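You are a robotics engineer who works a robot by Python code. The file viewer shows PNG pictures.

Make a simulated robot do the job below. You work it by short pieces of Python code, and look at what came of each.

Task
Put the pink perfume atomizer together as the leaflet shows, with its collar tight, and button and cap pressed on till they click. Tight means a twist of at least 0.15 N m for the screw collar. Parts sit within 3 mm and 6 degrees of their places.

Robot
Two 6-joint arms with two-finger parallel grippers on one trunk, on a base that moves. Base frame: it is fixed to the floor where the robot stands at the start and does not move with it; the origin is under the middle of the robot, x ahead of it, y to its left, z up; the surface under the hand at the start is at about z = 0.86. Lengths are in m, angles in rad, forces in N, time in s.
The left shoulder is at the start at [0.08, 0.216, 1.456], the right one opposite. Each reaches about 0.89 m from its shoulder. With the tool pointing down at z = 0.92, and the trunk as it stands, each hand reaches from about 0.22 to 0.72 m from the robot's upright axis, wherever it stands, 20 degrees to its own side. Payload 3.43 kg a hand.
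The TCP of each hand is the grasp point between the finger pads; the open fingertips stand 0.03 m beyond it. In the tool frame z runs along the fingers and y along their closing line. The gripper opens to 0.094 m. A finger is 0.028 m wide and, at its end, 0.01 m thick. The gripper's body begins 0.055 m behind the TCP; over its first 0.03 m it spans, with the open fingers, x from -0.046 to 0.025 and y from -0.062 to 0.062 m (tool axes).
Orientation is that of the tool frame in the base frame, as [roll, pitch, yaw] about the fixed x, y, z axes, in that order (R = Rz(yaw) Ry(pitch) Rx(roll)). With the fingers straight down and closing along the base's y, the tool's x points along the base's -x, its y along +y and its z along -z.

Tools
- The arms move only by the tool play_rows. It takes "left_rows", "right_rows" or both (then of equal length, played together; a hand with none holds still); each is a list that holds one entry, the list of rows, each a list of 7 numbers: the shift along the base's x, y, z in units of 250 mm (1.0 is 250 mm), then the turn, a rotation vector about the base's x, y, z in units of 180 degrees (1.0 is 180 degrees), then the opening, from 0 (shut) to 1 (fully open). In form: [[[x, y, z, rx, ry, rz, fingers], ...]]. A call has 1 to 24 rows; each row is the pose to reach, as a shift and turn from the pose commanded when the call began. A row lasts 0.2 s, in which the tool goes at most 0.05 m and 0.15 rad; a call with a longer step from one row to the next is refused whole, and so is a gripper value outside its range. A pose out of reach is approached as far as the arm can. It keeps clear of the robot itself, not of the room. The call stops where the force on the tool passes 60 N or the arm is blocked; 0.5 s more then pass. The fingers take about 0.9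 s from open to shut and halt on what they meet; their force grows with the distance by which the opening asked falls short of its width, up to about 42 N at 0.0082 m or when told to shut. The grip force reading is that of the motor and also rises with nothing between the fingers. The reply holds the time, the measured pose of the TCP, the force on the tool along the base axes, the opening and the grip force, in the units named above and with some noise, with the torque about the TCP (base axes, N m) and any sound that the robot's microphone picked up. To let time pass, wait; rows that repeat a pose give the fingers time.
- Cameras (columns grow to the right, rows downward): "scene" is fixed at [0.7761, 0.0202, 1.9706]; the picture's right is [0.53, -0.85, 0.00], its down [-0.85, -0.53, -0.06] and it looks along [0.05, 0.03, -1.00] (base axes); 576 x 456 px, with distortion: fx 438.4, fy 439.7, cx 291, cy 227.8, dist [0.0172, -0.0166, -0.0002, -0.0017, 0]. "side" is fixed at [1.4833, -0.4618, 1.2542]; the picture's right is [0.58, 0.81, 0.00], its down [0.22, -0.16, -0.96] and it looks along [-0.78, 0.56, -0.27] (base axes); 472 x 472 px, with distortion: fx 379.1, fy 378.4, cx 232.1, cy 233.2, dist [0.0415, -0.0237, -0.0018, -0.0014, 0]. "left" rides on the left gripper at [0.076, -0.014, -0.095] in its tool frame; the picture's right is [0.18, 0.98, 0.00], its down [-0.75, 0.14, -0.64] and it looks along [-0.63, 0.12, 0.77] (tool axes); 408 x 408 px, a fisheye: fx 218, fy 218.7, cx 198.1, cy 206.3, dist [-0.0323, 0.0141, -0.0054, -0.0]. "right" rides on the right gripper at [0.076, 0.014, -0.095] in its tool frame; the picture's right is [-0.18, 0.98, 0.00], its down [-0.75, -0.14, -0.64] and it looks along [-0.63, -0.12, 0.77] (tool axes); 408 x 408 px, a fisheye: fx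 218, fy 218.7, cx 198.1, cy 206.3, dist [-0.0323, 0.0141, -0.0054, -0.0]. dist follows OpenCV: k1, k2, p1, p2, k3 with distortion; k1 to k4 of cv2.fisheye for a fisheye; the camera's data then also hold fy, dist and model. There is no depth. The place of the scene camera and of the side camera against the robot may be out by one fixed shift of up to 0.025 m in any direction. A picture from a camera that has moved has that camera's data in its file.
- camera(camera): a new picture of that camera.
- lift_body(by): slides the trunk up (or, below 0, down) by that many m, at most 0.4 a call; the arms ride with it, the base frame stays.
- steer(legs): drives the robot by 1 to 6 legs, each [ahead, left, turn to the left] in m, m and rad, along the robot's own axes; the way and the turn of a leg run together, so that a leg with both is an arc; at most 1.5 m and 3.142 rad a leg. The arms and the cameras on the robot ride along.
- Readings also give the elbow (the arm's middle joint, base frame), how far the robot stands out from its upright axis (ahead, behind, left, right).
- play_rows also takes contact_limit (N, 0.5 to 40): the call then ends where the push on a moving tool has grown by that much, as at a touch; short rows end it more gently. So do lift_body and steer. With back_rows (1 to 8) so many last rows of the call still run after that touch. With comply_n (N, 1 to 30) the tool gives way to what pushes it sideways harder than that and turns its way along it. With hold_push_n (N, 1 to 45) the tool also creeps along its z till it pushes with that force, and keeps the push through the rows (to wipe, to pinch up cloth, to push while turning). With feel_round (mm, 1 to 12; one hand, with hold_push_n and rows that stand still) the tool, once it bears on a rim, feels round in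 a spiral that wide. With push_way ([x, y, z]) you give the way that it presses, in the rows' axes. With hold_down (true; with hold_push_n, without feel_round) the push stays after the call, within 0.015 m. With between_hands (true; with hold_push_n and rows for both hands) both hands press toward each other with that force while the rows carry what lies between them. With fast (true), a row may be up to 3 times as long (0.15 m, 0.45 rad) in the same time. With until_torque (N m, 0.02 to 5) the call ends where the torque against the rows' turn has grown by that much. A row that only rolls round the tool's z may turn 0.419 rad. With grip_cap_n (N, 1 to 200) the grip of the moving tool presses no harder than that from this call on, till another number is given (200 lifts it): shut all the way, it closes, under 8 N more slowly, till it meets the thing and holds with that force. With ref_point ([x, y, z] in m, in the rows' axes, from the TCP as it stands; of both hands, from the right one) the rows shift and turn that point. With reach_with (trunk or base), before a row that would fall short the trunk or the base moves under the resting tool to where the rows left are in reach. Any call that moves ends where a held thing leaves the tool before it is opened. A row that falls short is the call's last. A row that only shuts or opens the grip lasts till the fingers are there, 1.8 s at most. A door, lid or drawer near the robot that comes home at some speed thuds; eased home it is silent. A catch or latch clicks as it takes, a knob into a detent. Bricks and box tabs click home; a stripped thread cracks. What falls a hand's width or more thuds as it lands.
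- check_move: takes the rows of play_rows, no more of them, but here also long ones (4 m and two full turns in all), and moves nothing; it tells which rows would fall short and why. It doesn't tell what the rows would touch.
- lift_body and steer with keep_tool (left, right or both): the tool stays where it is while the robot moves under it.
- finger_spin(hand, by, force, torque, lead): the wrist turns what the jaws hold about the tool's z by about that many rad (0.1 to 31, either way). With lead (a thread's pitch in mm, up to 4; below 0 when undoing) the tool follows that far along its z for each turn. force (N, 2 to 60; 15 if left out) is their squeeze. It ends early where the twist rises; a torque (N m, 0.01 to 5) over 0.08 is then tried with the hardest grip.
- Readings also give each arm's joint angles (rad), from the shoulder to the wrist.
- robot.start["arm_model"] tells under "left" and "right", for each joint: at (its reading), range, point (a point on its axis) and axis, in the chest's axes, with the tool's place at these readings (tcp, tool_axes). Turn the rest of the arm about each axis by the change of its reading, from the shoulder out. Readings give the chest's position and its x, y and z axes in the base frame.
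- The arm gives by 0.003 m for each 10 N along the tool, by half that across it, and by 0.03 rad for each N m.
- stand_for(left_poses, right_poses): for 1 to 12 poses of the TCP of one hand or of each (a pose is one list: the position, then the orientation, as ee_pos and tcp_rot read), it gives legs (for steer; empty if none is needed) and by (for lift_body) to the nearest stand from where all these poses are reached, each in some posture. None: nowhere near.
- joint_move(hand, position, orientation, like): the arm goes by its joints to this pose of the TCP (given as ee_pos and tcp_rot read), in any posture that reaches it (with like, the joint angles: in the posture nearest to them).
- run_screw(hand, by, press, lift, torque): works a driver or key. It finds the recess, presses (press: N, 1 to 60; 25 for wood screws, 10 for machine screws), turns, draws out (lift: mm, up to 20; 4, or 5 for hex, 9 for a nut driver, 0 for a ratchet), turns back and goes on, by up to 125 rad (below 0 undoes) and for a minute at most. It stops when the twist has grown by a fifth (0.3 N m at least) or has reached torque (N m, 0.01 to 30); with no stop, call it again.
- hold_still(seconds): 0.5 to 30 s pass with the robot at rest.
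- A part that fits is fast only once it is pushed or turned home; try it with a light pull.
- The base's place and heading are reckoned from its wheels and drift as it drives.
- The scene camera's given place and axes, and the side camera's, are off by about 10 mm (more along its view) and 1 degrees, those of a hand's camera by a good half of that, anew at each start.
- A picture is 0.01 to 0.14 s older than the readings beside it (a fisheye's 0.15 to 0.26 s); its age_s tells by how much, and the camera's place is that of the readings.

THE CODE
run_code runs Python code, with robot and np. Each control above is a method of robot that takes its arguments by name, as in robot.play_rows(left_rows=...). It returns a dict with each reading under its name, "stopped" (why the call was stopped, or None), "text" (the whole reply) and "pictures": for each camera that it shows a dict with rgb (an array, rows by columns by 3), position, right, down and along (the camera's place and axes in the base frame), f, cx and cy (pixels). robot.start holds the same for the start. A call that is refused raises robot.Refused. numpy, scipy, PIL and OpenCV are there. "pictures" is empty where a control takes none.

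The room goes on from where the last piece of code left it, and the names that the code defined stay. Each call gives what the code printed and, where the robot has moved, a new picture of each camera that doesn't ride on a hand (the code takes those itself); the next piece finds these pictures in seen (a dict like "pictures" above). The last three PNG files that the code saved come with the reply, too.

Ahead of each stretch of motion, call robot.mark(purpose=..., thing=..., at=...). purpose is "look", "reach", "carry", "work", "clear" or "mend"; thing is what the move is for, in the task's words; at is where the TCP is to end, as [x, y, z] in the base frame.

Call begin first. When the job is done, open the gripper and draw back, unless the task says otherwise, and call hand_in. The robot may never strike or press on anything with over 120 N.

Request:
begin()

```text
The code runs in /workdir/runs/start0.
t: 0.0
left_ee_pos: [0.4215, 0.4341, 1.0003]
left_tcp_rot: [-3.141, 0.0, 3.141]
left_force: [0.9, -0.3, 0.3]
left_torque: [0.03, 0.04, 0.0]
left_grip_width: 0.0941
left_grip_force: 0.2
left_joint angles: [0.569, 0.18, 0.0, 1.82, 0.0, -2.002, -0.569]
left_elbow: [0.1626, 0.2693, 1.106]
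right_ee_pos: [0.4555, -0.0657, 0.9993]
right_tcp_rot: [-3.141, -0.002, -3.141]
right_force: [0.5, -0.1, -0.4]
right_torque: [0.02, 0.03, 0.03]
right_grip_width: 0.0941
right_grip_force: 0.1
right_joint angles: [-0.382, 0.18, 0.0, 1.822, 0.0, -2.002, 0.382]
right_elbow: [0.1725, -0.1782, 1.1037]
trunk travel left (down, up): [-0.787, 0.053]
robot x, y, heading: [-0.0012, 0.0008, -0.003]
stands out: [0.507, 0.332, 0.496, 0.306]
chest position: [0.0004, 0.002, 1.4572]
chest axes: [[1.0, 0.0, -0.0002], [0.0, 1.0, -0.0001], [0.0002, 0.0001, 1.0]]
at 0 s; pictures: scene, side
```

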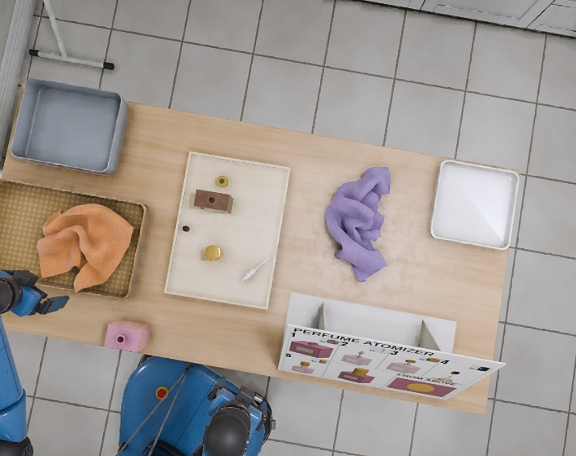

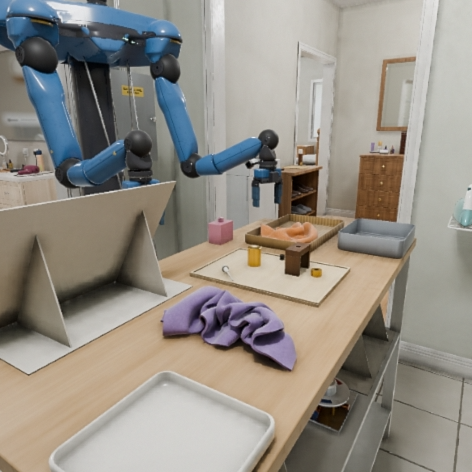

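```python
from PIL import Image
import cv2
print(robot.start.keys())
print(robot.start['arm_model'])
P={}
for c in ['scene','side','left','right']:
    r=robot.camera(camera=c)
    P[c]=r['pictures'][c]
    print(c,{k:v for k,v in P[c].items() if k!='rgb'})
def crop(rgb,box,s,name):
    im=Image.fromarray(rgb).crop(box)
    im=im.resize((int(im.width*s),int(im.height*s)),Image.LANCZOS); im.save(name)
crop(P['scene']['rgb'],(270,310,510,410),6,'a.png')
crop(P['left']['rgb'],(0,0,408,408),2.5,'b.png')
crop(P['right']['rgb'],(0,0,408,408),2.5,'c.png')
```

```text
dict_keys(['stopped', 'text', 't', 'left_ee_pos', 'left_tcp_rot', 'left_force', 'left_torque', 'left_grip_width', 'left_grip_force', 'left_joint angles', 'left_elbow', 'right_ee_pos', 'right_tcp_rot', 'right_force', 'right_torque', 'right_grip_width', 'right_grip_force', 'right_joint angles', 'right_elbow', 'trunk travel left (down, up)', 'robot x, y, heading', 'stands out', 'chest position', 'chest axes', 'pictures', 'arm_model'])
{'left': {'at': [0.56898, 0.18012, 0.0, 1.82108, 0.0, -2.00102, -0.56898], 'range': [[-1.8675, 1.8675], [-1.15192, 2.16421], [0.0, 0.0], [0.03491, 2.56563], [-2.86234, 2.86234], [-2.00713, 2.00713], [-3.00197, 3.00197]], 'point': [[0.0797, 0.2155, 0.1021], [0.0797, 0.2155, 0.0002], [0.0961, 0.226, -0.1067], [0.1652, 0.2701, -0.3497], [0.256, 0.3282, -0.3409], [0.4213, 0.4339, -0.2508], [0.4213, 0.4339, -0.3208]], 'axis': [[-0.0002, -0.0001, 1.0], [0.5387, -0.8425, 0.0], [0.0, 0.0, 0.0], [0.5387, -0.8425, 0.0], [-0.7656, -0.4896, -0.4174], [0.5387, -0.8425, 0.0], [-0.0002, -0.0002, 1.0]], 'slides': [False, False, False, False, False, False, False], 'tcp': [0.4213, 0.434, -0.4558], 'tool_axes': [[-1.0, 0.0, -0.0002], [0.0, 1.0, 0.0002], [0.0002, 0.0002, -1.0]]}, 'right': {'at': [-0.3817,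 0.17907, 0.0, 1.82282, 0.0007, -2.00154, 0.38275], 'range': [[-1.8675, 1.8675], [-1.15192, 2.16421], [0.0, 0.0], [0.03491, 2.56563], [-2.86234, 2.86234], [-2.00713, 2.00713], [-3.00197, 3.00197]], 'point': [[0.0797, -0.2157, 0.1021], [0.0797, -0.2157, 0.0002], [0.0977, -0.2085, -0.1068], [0.1735, -0.1781, -0.3498], [0.2735, -0.1379, -0.341], [0.4556, -0.0649, -0.2507], [0.4556, -0.0648, -0.3207]], 'axis': [[0.0002, 0.0001, -1.0], [0.3725, -0.928, 0.0], [0.0, 0.0, 0.0], [0.3725, -0.928, 0.0], [0.8431, 0.3384, 0.418], [0.3728, -0.9279, -0.0006], [0.0003, 0.0008, -1.0]], 'slides': [False, False, False, False, False, False, False], 'tcp': [0.4556, -0.0647, -0.4557], 'tool_axes': [[-1.0, 0.0007, -0.0003], [0.0007, 1.0, 0.0008], [0.0003, 0.0008, -1.0]]}}
scene {'position': array([0.7761, 0.0202, 1.9706]), 'right': array([ 0.5284, -0.849 ,  0.    ]), 'down': array([-0.8476, -0.5275, -0.0573]), 'along': array([ 0.0486,  0.0303, -0.9984]), 'f': 438.4, 'cx': 291.0, 'cy': 227.8, 'fy': 439.7, 'dist': array([ 0.0172, -0.0166, -0.0002, -0.0017,  0.    ]), 'model': 'radial', 'age_s': 0.06}
side {'position': array([ 1.4833, -0.4618,  1.2542]), 'right': array([0.5846, 0.8113, 0.    ]), 'down': array([ 0.2204, -0.1588, -0.9624]), 'along': array([-0.7808,  0.5627, -0.2717]), 'f': 379.1, 'cx': 232.1, 'cy': 233.2, 'fy': 378.4, 'dist': array([ 0.0415, -0.0237, -0.0018, -0.0014,  0.    ]), 'model': 'radial', 'age_s': 0.088}
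left {'position': array([0.3455, 0.4192, 1.094 ]), 'right': array([-0.1853,  0.9827,  0.0017]), 'down': array([0.7538, 0.1409, 0.6418]), 'along': array([ 0.6304,  0.1202, -0.7669]), 'f': 218.0, 'cx': 198.1, 'cy': 206.3, 'fy': 218.7, 'dist': array([-0.0323,  0.0141, -0.0054, -0.    ]), 'model': 'fisheye', 'age_s': 0.178}
right {'position': array([ 0.3802, -0.0497,  1.0955]), 'right': array([ 1.851e-01,  9.827e-01, -6.000e-04]), 'down': array([ 0.7538, -0.1417,  0.6416]), 'along': array([ 0.6305, -0.1193, -0.7669]), 'f': 218.0, 'cx': 198.1, 'cy': 206.3, 'fy': 218.7, 'dist': array([-0.0323,  0.0141, -0.0054, -0.    ]), 'model': 'fisheye', 'age_s': 0.17}
at 0 s; pictures: a.png, b.png, c.png
```

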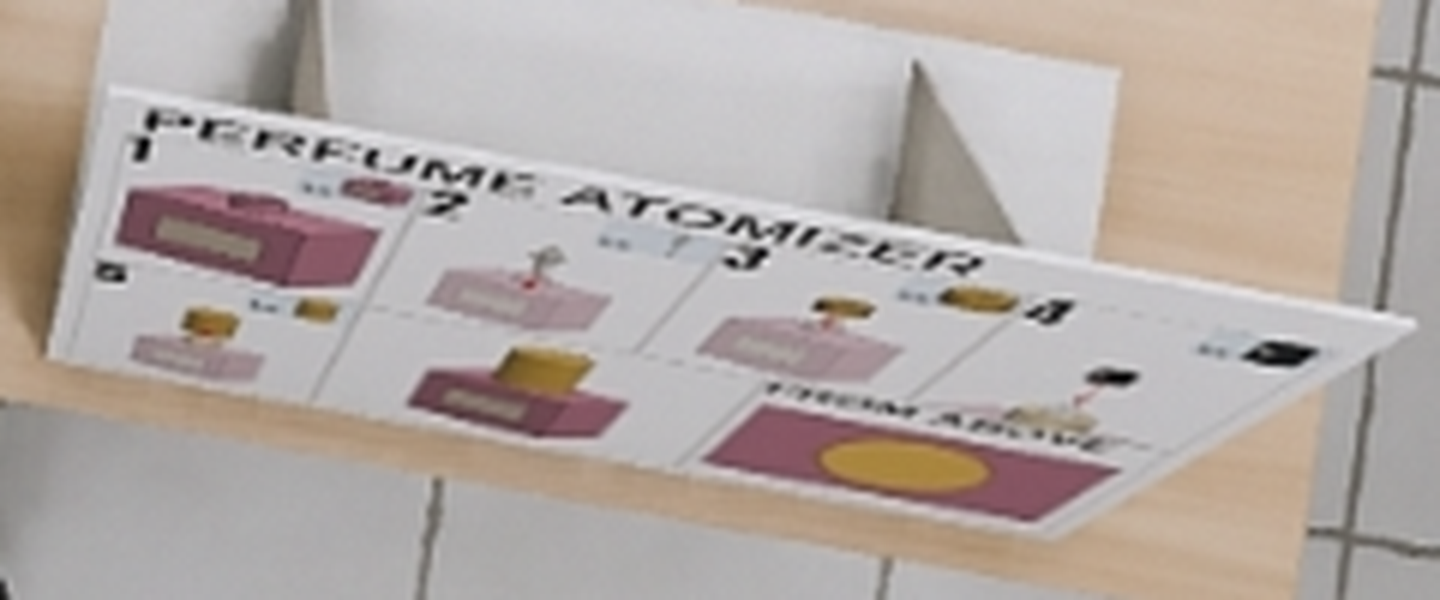

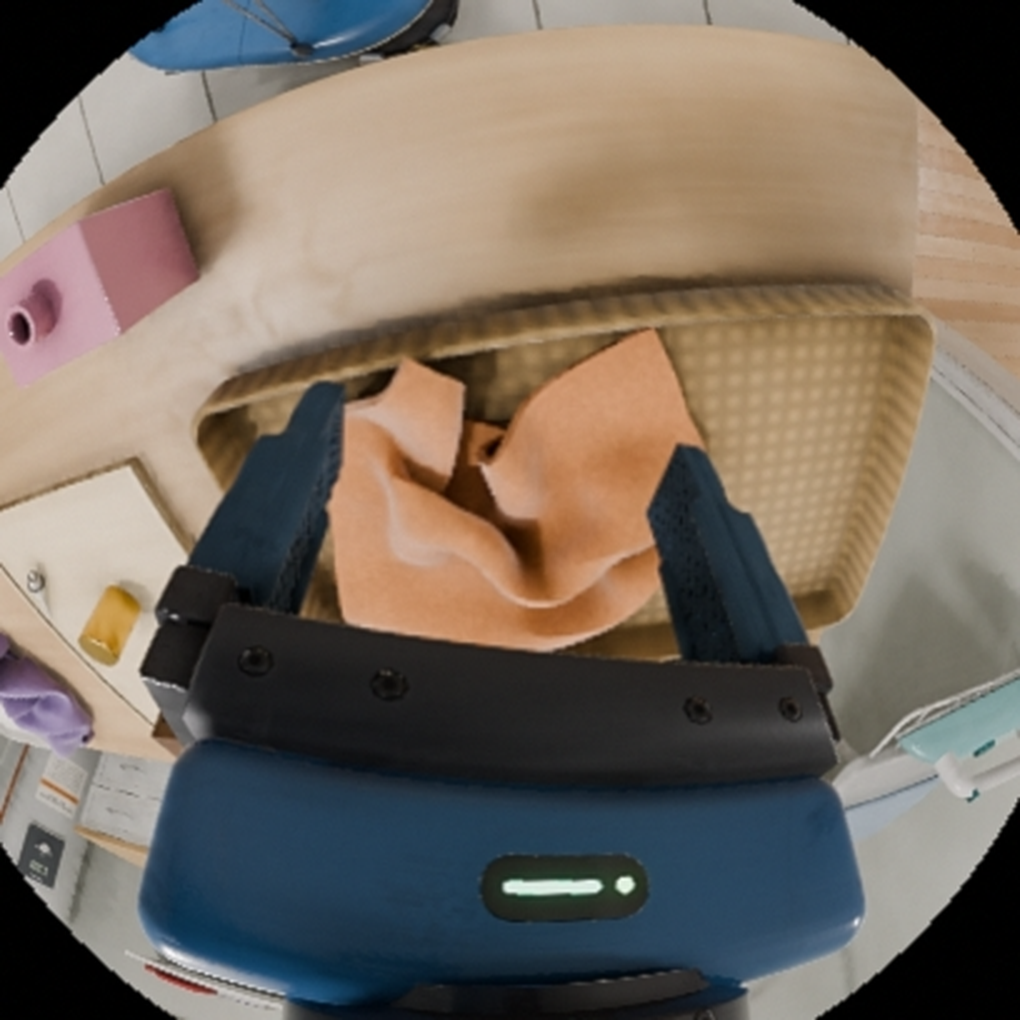

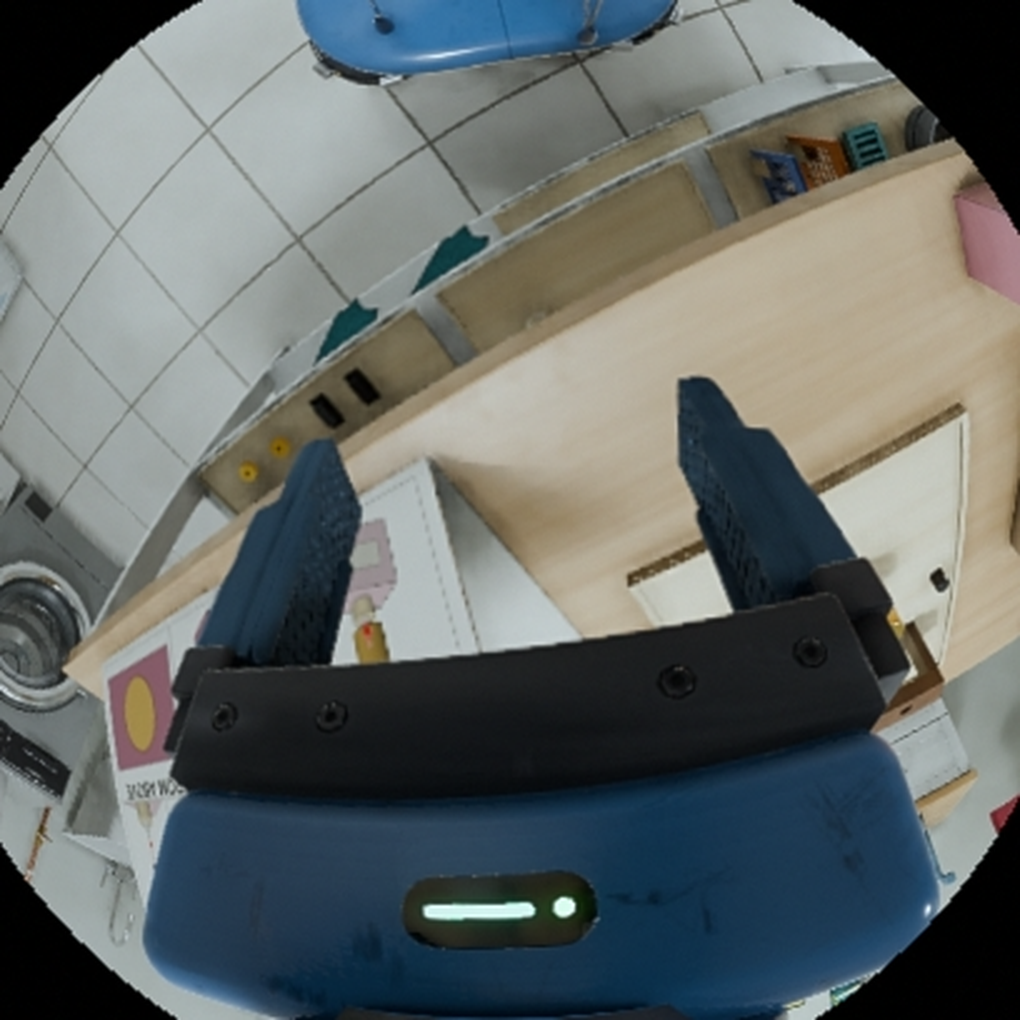

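```python
def avg(c,n=12):
    ps=[robot.camera(camera=c)['pictures'][c] for i in range(n)]
    p=dict(ps[-1]); p['rgb']=np.clip(np.mean([q['rgb'].astype(float) for q in ps],0)+.5,0,255).astype(np.uint8)
    return p
for c in ['scene','side','left','right']: P[c]=avg(c)
src=np.float32([[270+108/6,310+88/6],[270+1415/6,310+322/6],[270+1045/6,310+538/6],[270+48/6,310+357/6]])-0.5
W,H=1400,900
M=cv2.getPerspectiveTransform(src,np.float32([[0,0],[W,0],[W,H],[0,H]]))
Image.fromarray(cv2.warpPerspective(P['scene']['rgb'],M,(W,H),flags=cv2.INTER_LANCZOS4)).save('a.png')
crop(P['scene']['rgb'],(90,140,310,360),5,'b.png')
crop(P['side']['rgb'],(180,195,360,315),7,'c.png')
```

```text
at 0 s; pictures: a.png, b.png, c.png
```

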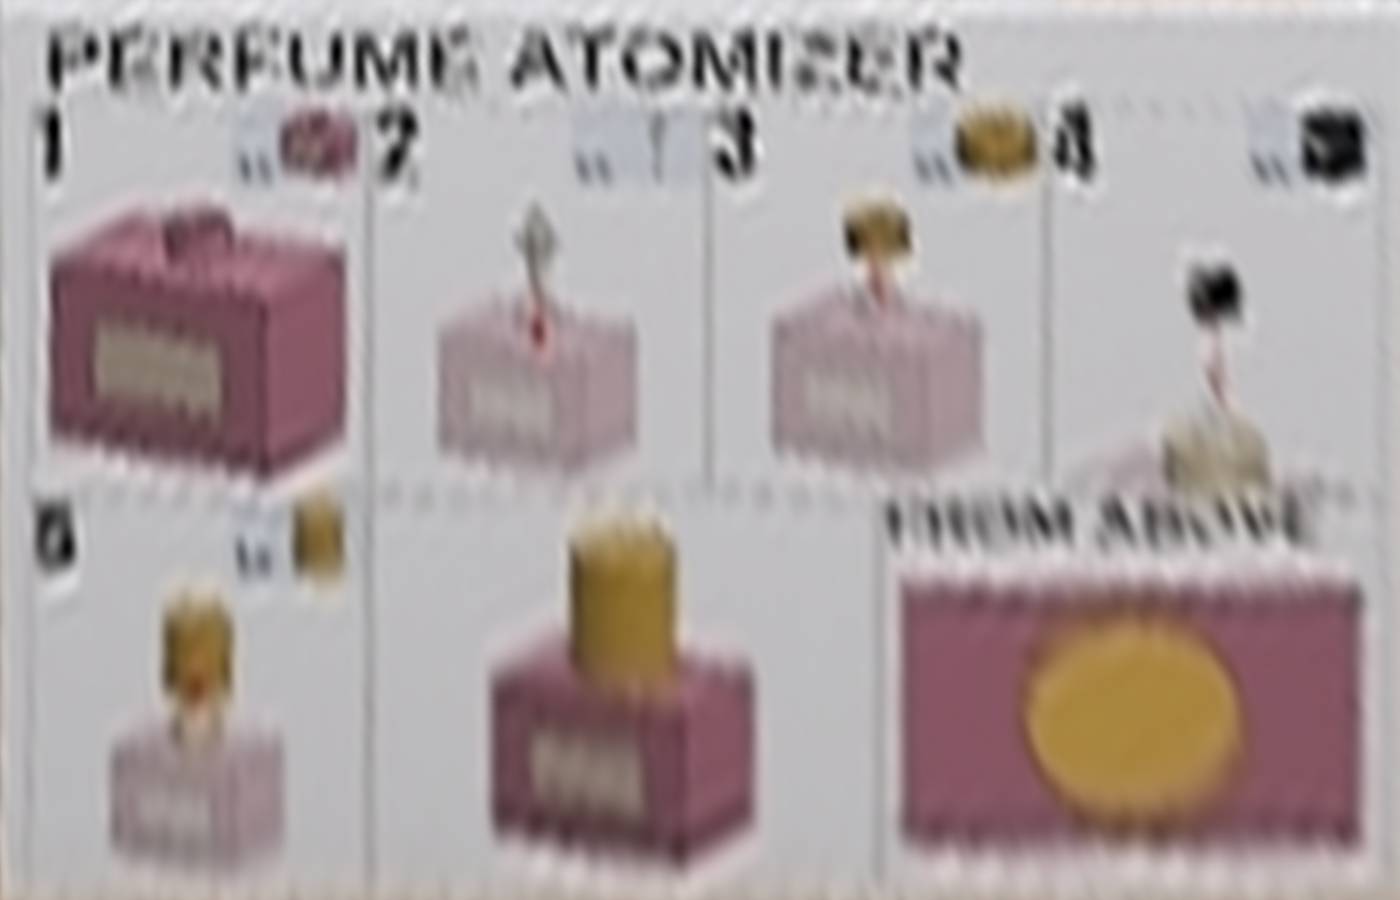

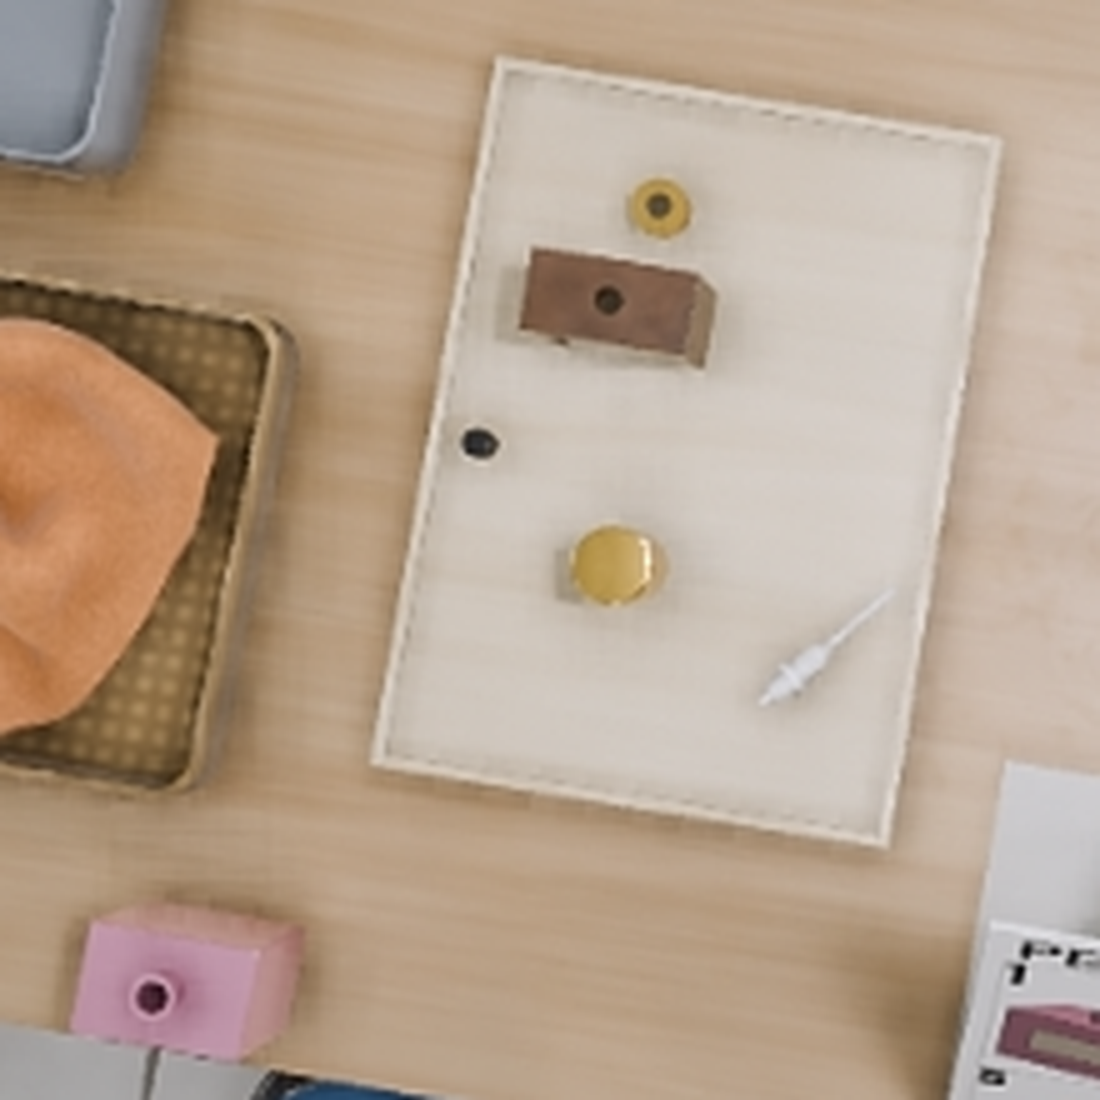

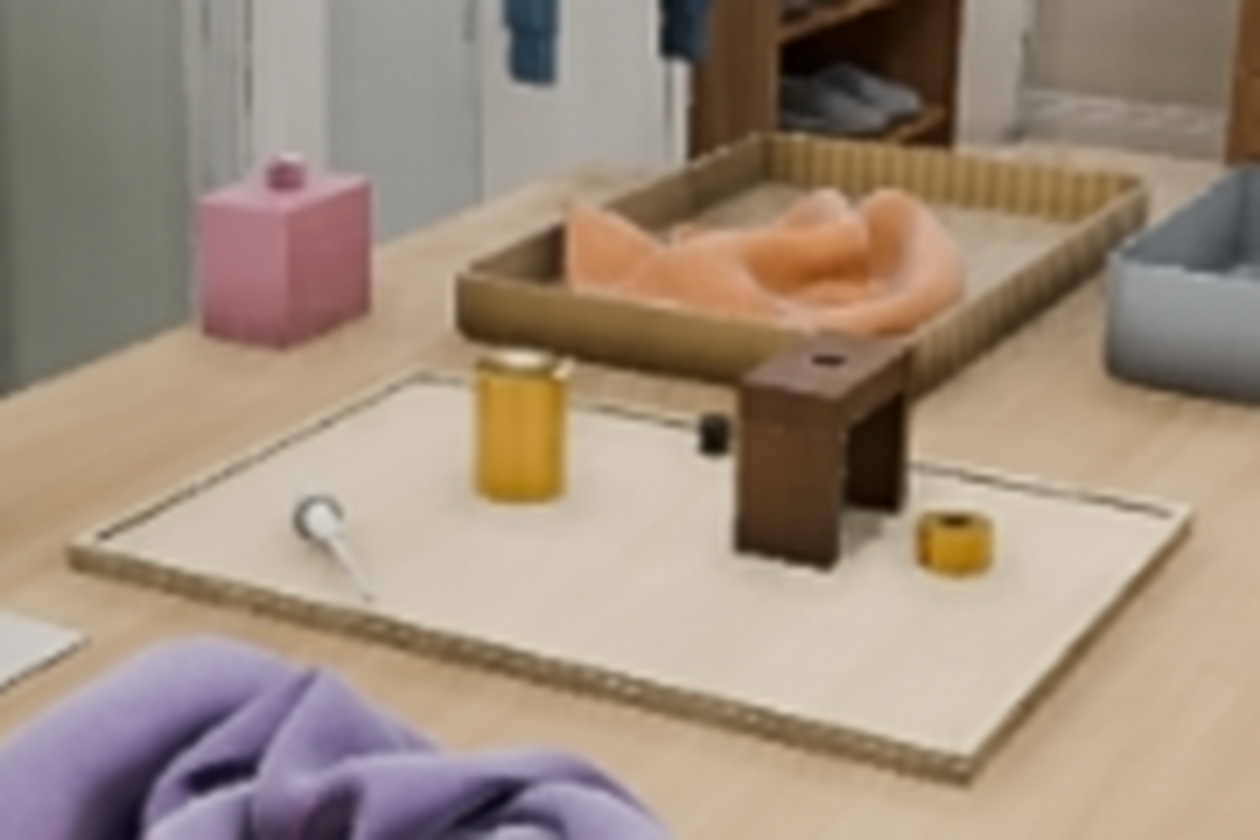

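```python
from scipy.spatial.transform import Rotation as Rot
np.set_printoptions(precision=4,suppress=True,linewidth=150)
def KD(p): return np.array([[p['f'],0,p['cx']],[0,p['fy'],p['cy']],[0,0,1.]]),np.array(p['dist'],float)
def Rc(p): return np.stack([p['right'],p['down'],p['along']],1)
def ray(p,u,v):
    K,D=KD(p); pt=np.array([[[u,v]]],float)
    n=(cv2.fisheye.undistortPoints(pt,K,D) if p['model']=='fisheye' else cv2.undistortPoints(pt,K,D))[0,0]
    d=Rc(p)@np.array([n[0],n[1],1]); return np.array(p['position']),d/np.linalg.norm(d)
def proj(p,X):
    X=np.atleast_2d(X); K,D=KD(p); c=(X-p['position'])@Rc(p)
    if p['model']=='fisheye':
        r=np.hypot(c[:,0],c[:,1])+1e-12; th=np.arctan2(r,c[:,2])
        td=th*(1+D[0]*th**2+D[1]*th**4+D[2]*th**6+D[3]*th**8)
        return np.stack([K[0,0]*td*c[:,0]/r+K[0,2],K[1,1]*td*c[:,1]/r+K[1,2]],1)
    return cv2.projectPoints(c.reshape(-1,1,3),np.zeros(3),np.zeros(3),K,D)[0][:,0]
def onz(p,u,v,z):
    o,d=ray(p,u,v); return o+d*(z-o[2])/d[2]
def tri(*obs):
    A=np.zeros((3,3));b=np.zeros(3);rs=[ray(*o) for o in obs]
    for o,d in rs:
        M=np.eye(3)-np.outer(d,d);A+=M;b+=M@o
    X=np.linalg.solve(A,b)
    return X,np.array([np.linalg.norm(np.cross(X-o,d)) for o,d in rs])
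sc=lambda x,y:(P['scene'],90+x/5-.5,140+y/5-.5)
sd=lambda x,y:(P['side'],180+x/7-.5,195+y/7-.5)
lf=lambda x,y:(P['left'],x/2.5-.5,y/2.5-.5)
rt=lambda x,y:(P['right'],x/2.5-.5,y/2.5-.5)
F={'neck':(sc(152,996),sd(287,158)),'captop':(sc(610,565),sd(521,360)),'standhole':(sc(608,299),sd(827,359)),'collar':(sc(658,205),sd(955,518)),'button':(sc(477,443),sd(714,419)),
'tubetip':(sc(892,592),sd(368,598)),'flange':(sc(790,680),sd(318,518)),'trayNL':(sc(372,764),sd(420,368)),'trayNR':(sc(888,847),sd(68,545)),'trayFR':(sc(1001,139),sd(970,762)),'trayFL':(sc(497,58),sd(1193,508)),
'b1':(sc(240,1061),sd(199,203)),'b2':(sc(260,950),sd(288,212)),'b3':(sc(92,922),sd(372,179)),'b2low':(sc(303,927),sd(288,348))}
for k,o in F.items(): print(k,*tri(*o))
print('neck L',*tri(F['neck'][0],F['neck'][1],lf(20,326)))
print('NL',*tri(lf(135,461),rt(967,412)))
print('NL',*tri(lf(135,461),rt(967,412),*F['trayNL']))
print('btn',*tri(rt(940,582),*F['button']))
crop(P['left']['rgb'],(0,60,110,310),5,'a.png')
crop(P['right']['rgb'],(240,50,408,310),5,'b.png')
```

```text
neck [0.4069 0.2554 0.9481] [0.0068 0.0068]
captop [0.6809 0.186  0.9255] [0.0058 0.0058]
standhole [0.7877 0.2514 0.9408] [0.006 0.006]
collar [0.8415 0.2676 0.888 ] [0.0068 0.0068]
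button [0.6938 0.2811 0.8842] [0.0067 0.0067]
tubetip [0.7386 0.0677 0.87  ] [0.0058 0.0058]
flange [0.6757 0.0879 0.8775] [0.0065 0.0065]
trayNL [0.5321 0.2434 0.8724] [0.0083 0.0083]
trayNR [0.6305 0.0024 0.8718] [0.0055 0.0055]
trayFR [0.9627 0.1421 0.8709] [0.0069 0.0069]
trayFL [0.8635 0.3804 0.8732] [0.0079 0.0079]
b1 [0.3971 0.2089 0.93  ] [0.0073 0.0073]
b2 [0.4457 0.2286 0.9324] [0.0077 0.0077]
b3 [0.4151 0.3016 0.9322] [0.0072 0.0072]
b2low [0.4435 0.2299 0.8624] [0.0072 0.0072]
neck L [0.4075 0.2549 0.9489] [0.0066 0.0071 0.0006]
NL [0.5385 0.23   0.8606] [0.0033 0.0033]
NL [0.5343 0.2377 0.8682] [0.0052 0.0115 0.0078 0.013 ]
btn [0.6974 0.2749 0.8798] [0.013  0.0084 0.0113]
at 0 s; pictures: a.png, b.png
```

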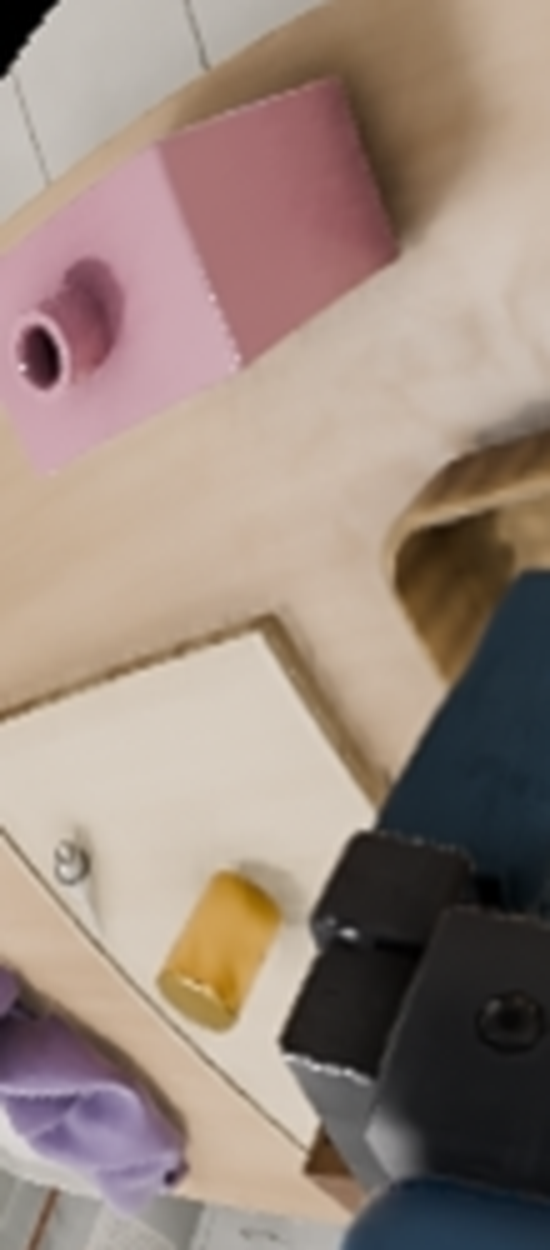

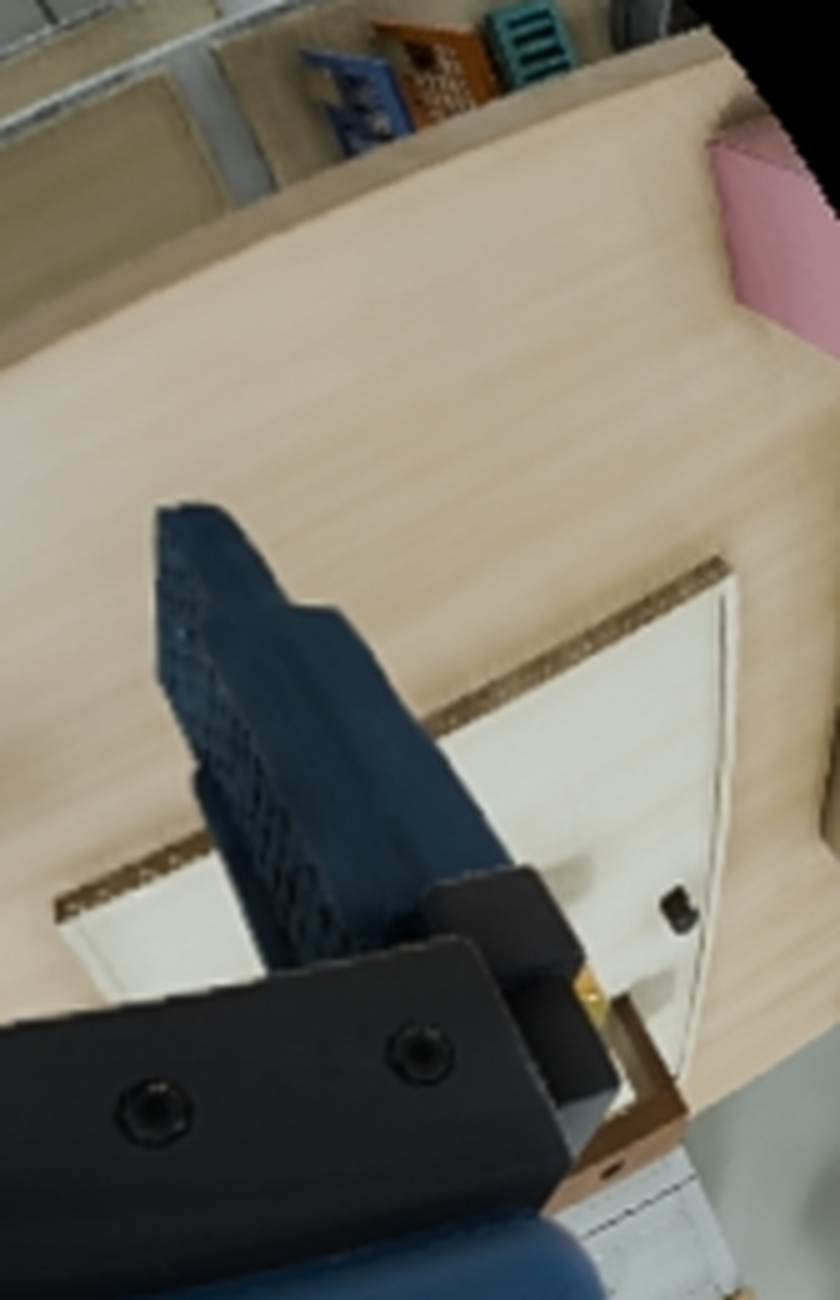

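```python
th=np.radians(22.2); U=np.array([np.cos(th),np.sin(th),0]); V=np.array([-np.sin(th),np.cos(th),0]); Z=np.array([0,0,1.])
uv=lambda X:np.array([X@U,X@V,X[2]])
S=P['scene']
for px in [(5,330),(104,346),(200,362),(275,376),(484,413),(130,102),(440,155)]: print('edge',px,uv(onz(S,*px,0.862)))
print('leaf top L',[uv(x) if len(x)==3 else x for x in tri((S,287.5,324.2),(P['side'],176,181))])
for px in [(277.5,369),(443.7,399),(291,293),(456,321)]: print('leaf base',uv(onz(S,*px,0.864)))
for px in [(148,205),(130,297)]: print('basket',uv(onz(S,*px,0.895)))
for k,o in F.items(): print(k,uv(tri(*o)[0]))
R_=P['right'];L_=P['left']
for z in [0.1,0.2,0.3]:
    print(z,[onz(*rt(*q),z)[:2] for q in [(300,20),(330,62),(385,76),(500,68),(620,42),(675,5)]])
    print(z,'scene',[onz(S,*q,z)[:2] for q in [(121,420),(126,385),(145,357),(200,366),(240,388),(272,420)]])
crop(S['rgb'],(90,330,310,456),5,'a.png')
crop(P['side']['rgb'],(0,0,300,260),4,'b.png')
crop(P['side']['rgb'],(270,220,472,472),4,'c.png')
```

```text
edge (5, 330) [0.4194 0.3928 0.862 ]
edge (104, 346) [0.4218 0.1441 0.862 ]
edge (200, 362) [ 0.4228 -0.0974  0.862 ]
edge (275, 376) [ 0.4203 -0.2867  0.862 ]
edge (484, 413) [ 0.4193 -0.8107  0.862 ]
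edge (130, 102) [1.0369 0.197  0.862 ]
edge (440, 155) [ 1.0361 -0.6079  0.862 ]
leaf top L [array([ 0.5962, -0.2876,  1.1275]), array([0.0048, 0.0048])]
leaf base [ 0.4386 -0.2899  0.864 ]
leaf base [ 0.4364 -0.7068  0.864 ]
leaf base [ 0.6279 -0.2913  0.864 ]
leaf base [ 0.6292 -0.709   0.864 ]
basket [0.783  0.0916 0.895 ]
basket [0.5559 0.0925 0.895 ]
neck [0.4733 0.0827 0.9481]
captop [ 0.7007 -0.0851  0.9255]
standhole [ 0.8243 -0.0649  0.9408]
collar [ 0.8802 -0.0702  0.888 ]
button [ 0.7486 -0.0019  0.8842]
tubetip [ 0.7094 -0.2164  0.87  ]
flange [ 0.6588 -0.174   0.8775]
trayNL [0.5846 0.0243 0.8724]
trayNR [ 0.5846 -0.236   0.8718]
trayFR [ 0.945  -0.2322  0.8709]
trayFL [0.9432 0.026  0.8732]
b1 [0.4465 0.0434 0.93  ]
b2 [0.499  0.0433 0.9324]
b3 [0.4983 0.1224 0.9322]
b2low [0.4975 0.0453 0.8624]
0.1 [array([ 0.0454, -0.3308]), array([ 0.1524, -0.2971]), array([ 0.2122, -0.2103]), array([ 0.2441, -0.0187]), array([0.2163, 0.192 ]), array([0.1403, 0.3045])]
0.1 scene [array([-0.1811,  0.254 ]), array([-0.0517,  0.3144]), array([0.0857, 0.31  ]), array([0.1754, 0.0947]), array([ 0.1875, -0.0957]), array([ 0.148 , -0.2782])]
0.2 [array([ 0.079 , -0.3026]), array([ 0.1753, -0.2722]), array([ 0.229 , -0.1942]), array([ 0.2578, -0.0218]), array([0.2327, 0.1678]), array([0.1644, 0.2689])]
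0.2 scene [array([-0.13  ,  0.2415]), array([-0.0074,  0.2987]), array([0.1226, 0.2945]), array([0.2075, 0.0907]), array([ 0.219 , -0.0895]), array([ 0.1816, -0.2623])]
0.3 [array([ 0.1127, -0.2744]), array([ 0.1982, -0.2474]), array([ 0.2459, -0.1781]), array([ 0.2714, -0.0249]), array([0.2492, 0.1435]), array([0.1885, 0.2333])]
0.3 scene [array([-0.0788,  0.229 ]), array([0.0368, 0.283 ]), array([0.1595, 0.279 ]), array([0.2396, 0.0867]), array([ 0.2505, -0.0833]), array([ 0.2152, -0.2463])]
at 0 s; pictures: a.png, b.png, c.png
```

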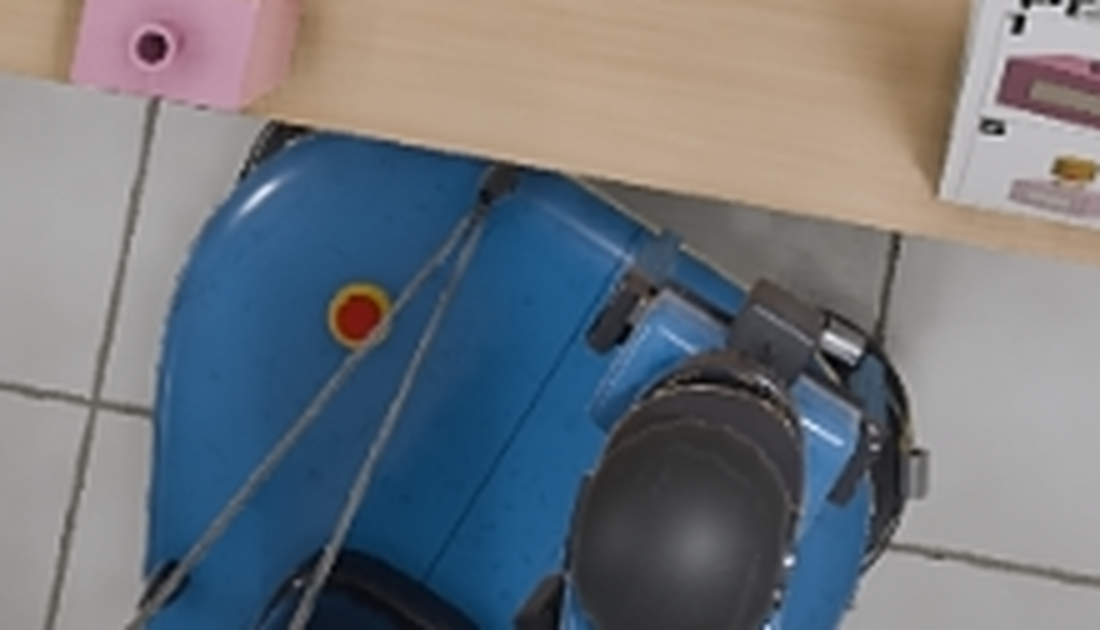

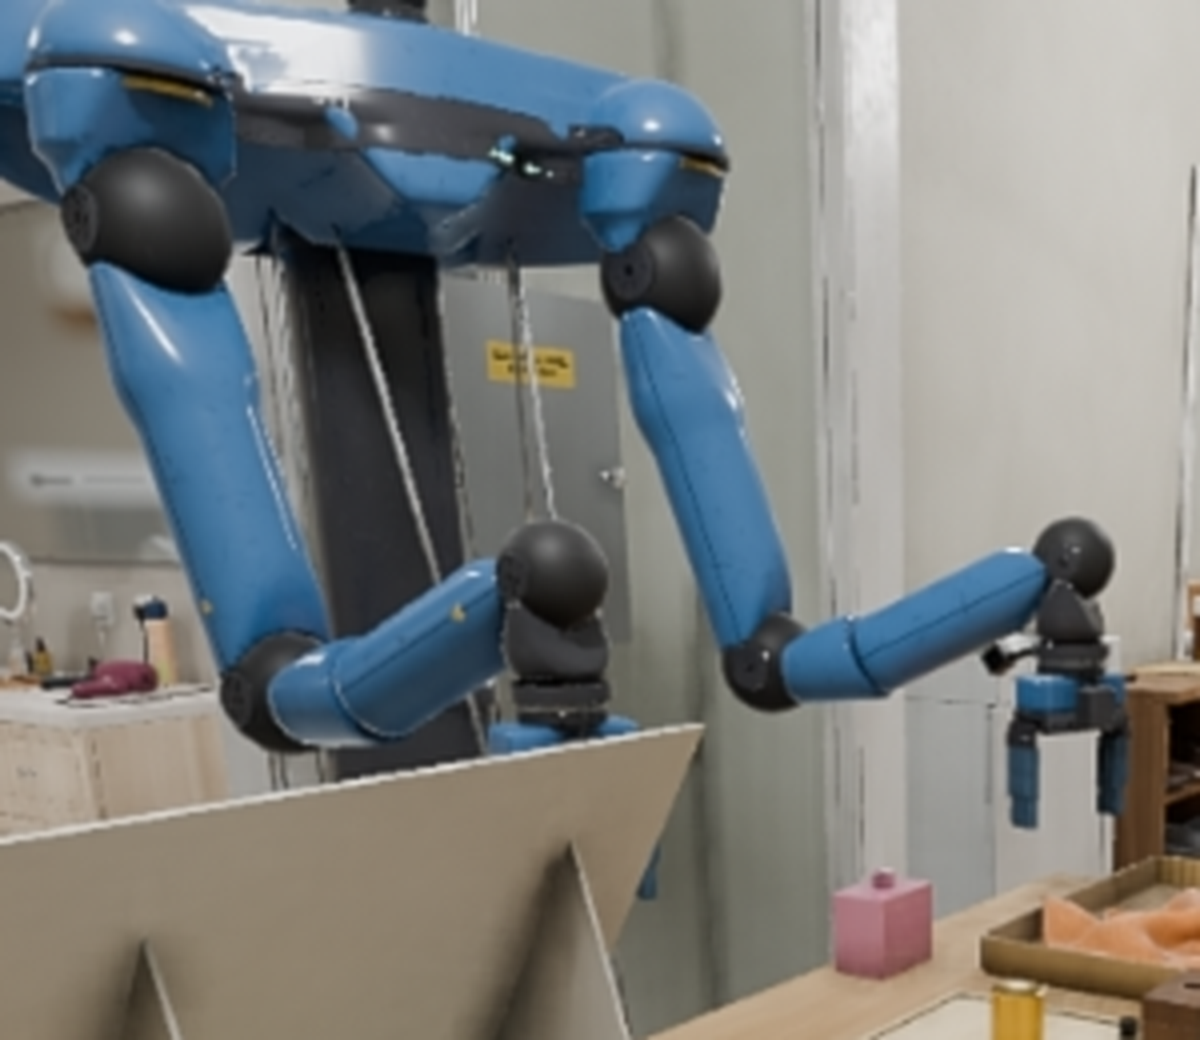

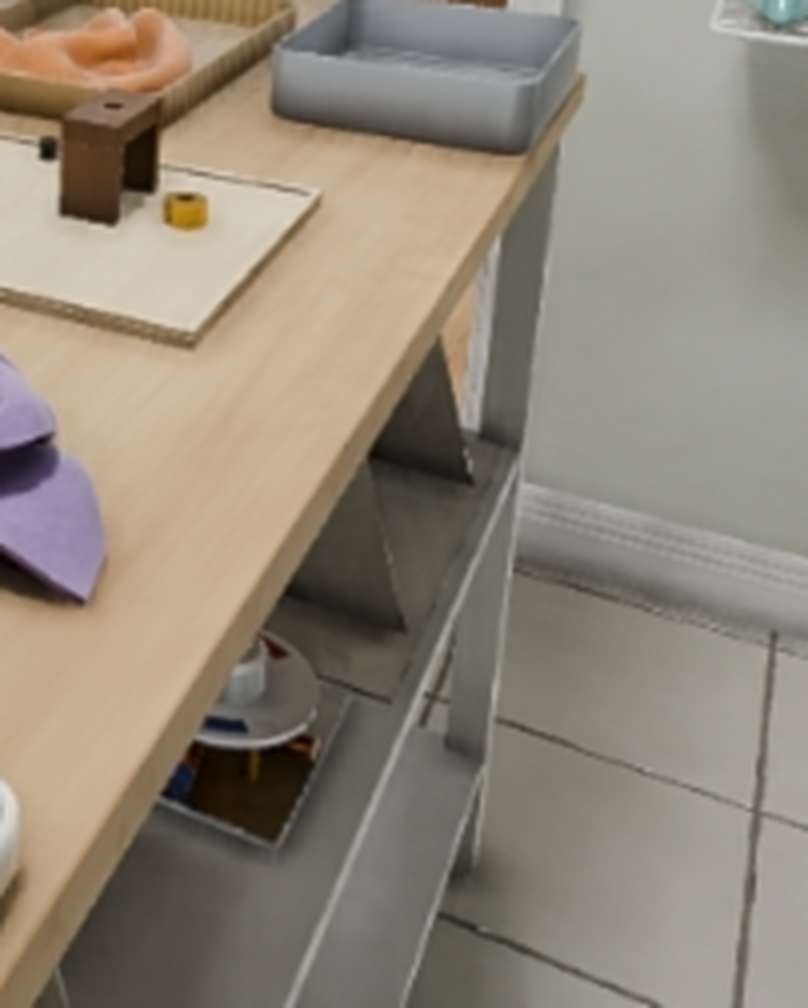

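```python
from scipy.optimize import least_squares
AM=robot.start['arm_model']
def fk(h,q):
    m=AM[h]; R=np.eye(3);t=np.zeros(3);pts=[]
    for i in range(7):
        a=np.array(m['axis'][i]);p=np.array(m['point'][i]); pts.append(R@p+t)
        if not a.any(): continue
        Ri=Rot.from_rotvec(a/np.linalg.norm(a)*(q[i]-m['at'][i])).as_matrix()
        t=t+R@(p-Ri@p);R=R@Ri
    return R@np.array(m['tcp'])+t,R@np.array(m['tool_axes']).T,pts
def Rz(a): return Rot.from_rotvec([0,0,a]).as_matrix()
idx=[0,1,3,4,5,6]
def ik(h,p,R,base,hz,q0=None):
    Rb=Rz(base[2]); pc=Rb.T@(p-np.array([base[0],base[1],hz])); Rcn=Rb.T@R
    q=np.array(AM[h]['at'] if q0 is None else q0,float)
    def f(x):
        q[idx]=x; a,b,_=fk(h,q); return np.r_[a-pc,0.3*Rot.from_matrix(b@Rcn.T).as_rotvec()]
    s=least_squares(f,q[idx].copy(),method='lm'); q[idx]=s.x
    return q.copy(),np.linalg.norm(s.fun)
def T(u,v,z): return u*U+v*V+z*Z
R0=np.diag([-1.,1,-1])
def ori(az,tilt=0):
    # az: table-frame azimuth (deg) toward which the fingers lean; tilt from straight down (deg)
    return Rz(th+np.radians(az))@Rot.from_rotvec([0,-np.radians(tilt),0]).as_matrix()@R0
for hd,ub,vb in [(0,.1,-.03),(0,.1,-.07),(4,.105,-.06),(4,.105,-.10),(-4,.095,0)]:
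    b=np.r_[T(ub,vb,0)[:2],np.radians(hd)]; print(hd,ub,vb)
    for n,h,p,R,hz in [('collar','left',T(.88,-.075,.895),ori(0),1.22),('collar up','left',T(.88,-.075,1.0),ori(0),1.22),('button','left',T(.749,-.005,.895),ori(0),1.49),('cap','left',T(.70,-.09,.91),ori(0),1.49),('over','left',T(.473,.08,1.03),ori(0),1.49),('hold','right',T(.473,.04,.908),ori(90,75),1.49),('pump','right',T(.65,-.17,.895),ori(-40,15),1.456),('ins','right',T(.473,.06,1.05),ori(90,75),1.456)]:
        q,e=ik(h,p,R,b,hz); sh=np.array([b[0],b[1],hz])+Rz(b[2])@np.array([.0797,.2156*(1 if h=='left' else -1),0])
        print('  ',n,q.round(2),round(e,4),'d',round(np.linalg.norm(p-.205*R[:,2]-sh),3))
```

```text
0 0.1 -0.03
   collar [ 0.06  1.11  0.    0.6   0.   -1.71  0.33] 0.0 d 0.671
   collar up [ 0.06  1.2   0.    0.74  0.   -1.94  0.33] 0.0 d 0.661
   button [ 0.1   0.51  0.    0.89  0.   -1.4   0.28] 0.0 d 0.646
   cap [-0.09  0.44  0.    1.05  0.   -1.49  0.48] 0.0 d 0.625
   over [ 0.12 -0.32  0.    2.32  0.   -2.01  0.27] 0.0 d 0.341
   hold [-0.65  0.29  0.    0.75  1.47 -1.22 -2.05] 0.0 d 0.66
   pump [-0.62  0.55  0.    0.91 -0.22 -1.3   0.98] 0.0 d 0.644
   ins [-0.7   0.12  0.    1.57  1.26 -1.31 -1.36] 0.0 d 0.533
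0 0.1 -0.07
   collar [ 0.12  1.04  0.    0.75  0.   -1.79  0.27] 0.0 d 0.66
   collar up [ 0.12  1.14  0.    0.86  0.   -2.01  0.27] 0.0 d 0.649
   button [ 0.18  0.47  0.    0.96  0.   -1.42  0.21] 0.0 d 0.638
   cap [-0.02  0.38  0.    1.15  0.   -1.52  0.4 ] 0.0 d 0.612
   over [ 0.3  -0.34  0.    2.34  0.   -2.    0.09] 0.0 d 0.336
   hold [-0.74  0.34  0.    0.67  1.53 -1.13 -2.08] 0.0 d 0.667
   pump [-0.69  0.6   0.    0.83 -0.23 -1.29  1.06] 0.0 d 0.653
   ins [-0.79  0.16  0.    1.52  1.25 -1.22 -1.35] 0.0 d 0.544
4 0.105 -0.06
   collar [ 0.02  1.12  0.    0.59  0.   -1.71  0.3 ] 0.0 d 0.672
   collar up [ 0.02  1.21  0.    0.73  0.   -1.94  0.3 ] 0.0 d 0.661
   button [ 0.07  0.51  0.    0.88  0.   -1.39  0.24] 0.0 d 0.647
   cap [-0.12  0.43  0.    1.07  0.   -1.49  0.43] 0.0 d 0.624
   over [ 0.14 -0.31  0.    2.32  0.   -2.01  0.18] 0.0 d 0.342
   hold [-0.67  0.24  0.    0.82  1.5  -1.14 -2.01] 0.0 d 0.653
   pump [-0.62  0.5   0.    0.99 -0.22 -1.35  1.03] 0.0 d 0.634
   ins [-0.72  0.09  0.    1.61  1.24 -1.22 -1.33] 0.0 d 0.526
4 0.105 -0.1
   collar [ 0.08  1.05  0.    0.73  0.   -1.78  0.24] 0.0 d 0.662
   collar up [ 0.08  1.15  0.    0.84  0.   -2.    0.24] 0.0 d 0.651
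   button [ 0.15  0.48  0.    0.93  0.   -1.41  0.17] 0.0 d 0.641
   cap [-0.04  0.38  0.    1.15  0.   -1.52  0.36] 0.0 d 0.611
   over [ 0.32 -0.32  0.    2.33  0.   -2.01 -0.  ] 0.0 d 0.34
   hold [-0.76  0.31  0.    0.72  1.56 -1.06 -2.05] 0.0 d 0.662
   pump [-0.69  0.55  0.    0.9  -0.24 -1.33  1.11] 0.0 d 0.644
   ins [-0.81  0.14  0.    1.55  1.22 -1.14 -1.31] 0.0 d 0.539
-4 0.095 0
   collar [ 0.1   1.11  0.    0.6   0.   -1.71  0.36] 0.0 d 0.672
   collar up [ 0.1   1.2   0.    0.74  0.   -1.94  0.36] 0.0 d 0.661
   button [ 0.13  0.5   0.    0.9   0.   -1.4   0.32] 0.0 d 0.645
   cap [-0.06  0.45  0.    1.03  0.   -1.48  0.52] 0.0 d 0.628
   over [ 0.1  -0.32  0.    2.32  0.   -2.01  0.35] 0.0 d 0.34
   hold [-0.63  0.35  0.    0.65  1.44 -1.29 -2.1 ] 0.0 d 0.668
   pump [-0.63  0.61  0.    0.8  -0.21 -1.24  0.92] 0.0 d 0.656
   ins [-0.68  0.15  0.    1.53  1.28 -1.39 -1.4 ] 0.0 d 0.542
at 0 s; pictures: none, as the robot has not moved
```

```python
from PIL import ImageDraw
rs=[robot.camera(camera='left') for i in range(8)]
print(rs[0].keys()); print(rs[0]['text'])
print(np.array([r['pictures']['left']['position'] for r in rs]))
print(np.array([r['pictures']['left']['along'] for r in rs]))
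def view(p,box,s,name,pts=None,lines=None,grid=0,gamma=1):
    rgb=p['rgb'] if gamma==1 else (255*(p['rgb']/255.)**gamma).astype(np.uint8)
    im=Image.fromarray(rgb).crop(box); im=im.resize((int(im.width*s),int(im.height*s)),Image.BICUBIC); d=ImageDraw.Draw(im)
    f=lambda q:((q[0]+.5-box[0])*s,(q[1]+.5-box[1])*s)
    if pts is not None:
        for q in pts:
            x,y=f(q); d.line([x-5,y,x+5,y],fill=(255,0,0)); d.line([x,y-5,x,y+5],fill=(255,0,0))
    for L in lines or []: d.line([f(q) for q in L],fill=(0,255,0))
    if name: im.save(name)
    return im
def pose(r,h): return np.array(r[h+'_ee_pos']),Rot.from_euler('xyz',r[h+'_tcp_rot']).as_matrix()
for h,n in [('left','a.png'),('right','b.png')]:
    p,R=pose(robot.start,h)
    Ls=[proj(P[h],p+np.array([[.014,y,-.03],[.014,y,0],[.014,y,.03],[-.014,y,.03],[-.014,y,0],[-.014,y,-.03]])@R.T) for y in(-.047,.047)]
    view(P[h],(60,130,360,290),5,n,lines=Ls,gamma=.55)
drv=np.array([.113,-.015,0])
def row(h,p,R,g,frm):
    p0,R0_=frm; return [*((p-p0)/.25),*(Rot.from_matrix(R@R0_.T).as_rotvec()/np.pi),g]
dz=Z*(1.49-1.456)
print(robot.check_move(left_rows=[[row('left',T(.473,.08,z)-drv-dz,ori(a),.3,pose(robot.start,'left')) for z,a in[(1.025,0),(.965,0),(.965,60),(.965,-60)]]],right_rows=[[row('right',T(.473,.04,.908)-drv-dz,ori(90,75),.55,pose(robot.start,'right'))]*4])['text'])
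```

```text
dict_keys(['stopped', 'text', 'taken', 'pictures'])
taken
[[0.3455 0.4192 1.094 ]
 [0.3455 0.4192 1.094 ]
 [0.3455 0.4192 1.094 ]
 [0.3455 0.4192 1.094 ]
 [0.3455 0.4192 1.094 ]
 [0.3455 0.4192 1.094 ]
 [0.3455 0.4192 1.094 ]
 [0.3455 0.4192 1.094 ]]
[[ 0.6304  0.1202 -0.7669]
 [ 0.6304  0.1202 -0.7669]
 [ 0.6304  0.1202 -0.7669]
 [ 0.6304  0.1202 -0.7669]
 [ 0.6304  0.1202 -0.7669]
 [ 0.6304  0.1202 -0.7669]
 [ 0.6304  0.1202 -0.7669]
 [ 0.6304  0.1202 -0.7669]]
left hand would fall short: row 1 (row 1: joint 5 at its end (1 is at the shoulder); short by 0.168 m and 0.314 rad; another posture of the arm reaches the last pose; with reach_with the robot looks for a place from which the rows are in reach)
at 0 s; pictures: scene, side, a.png, b.png
```

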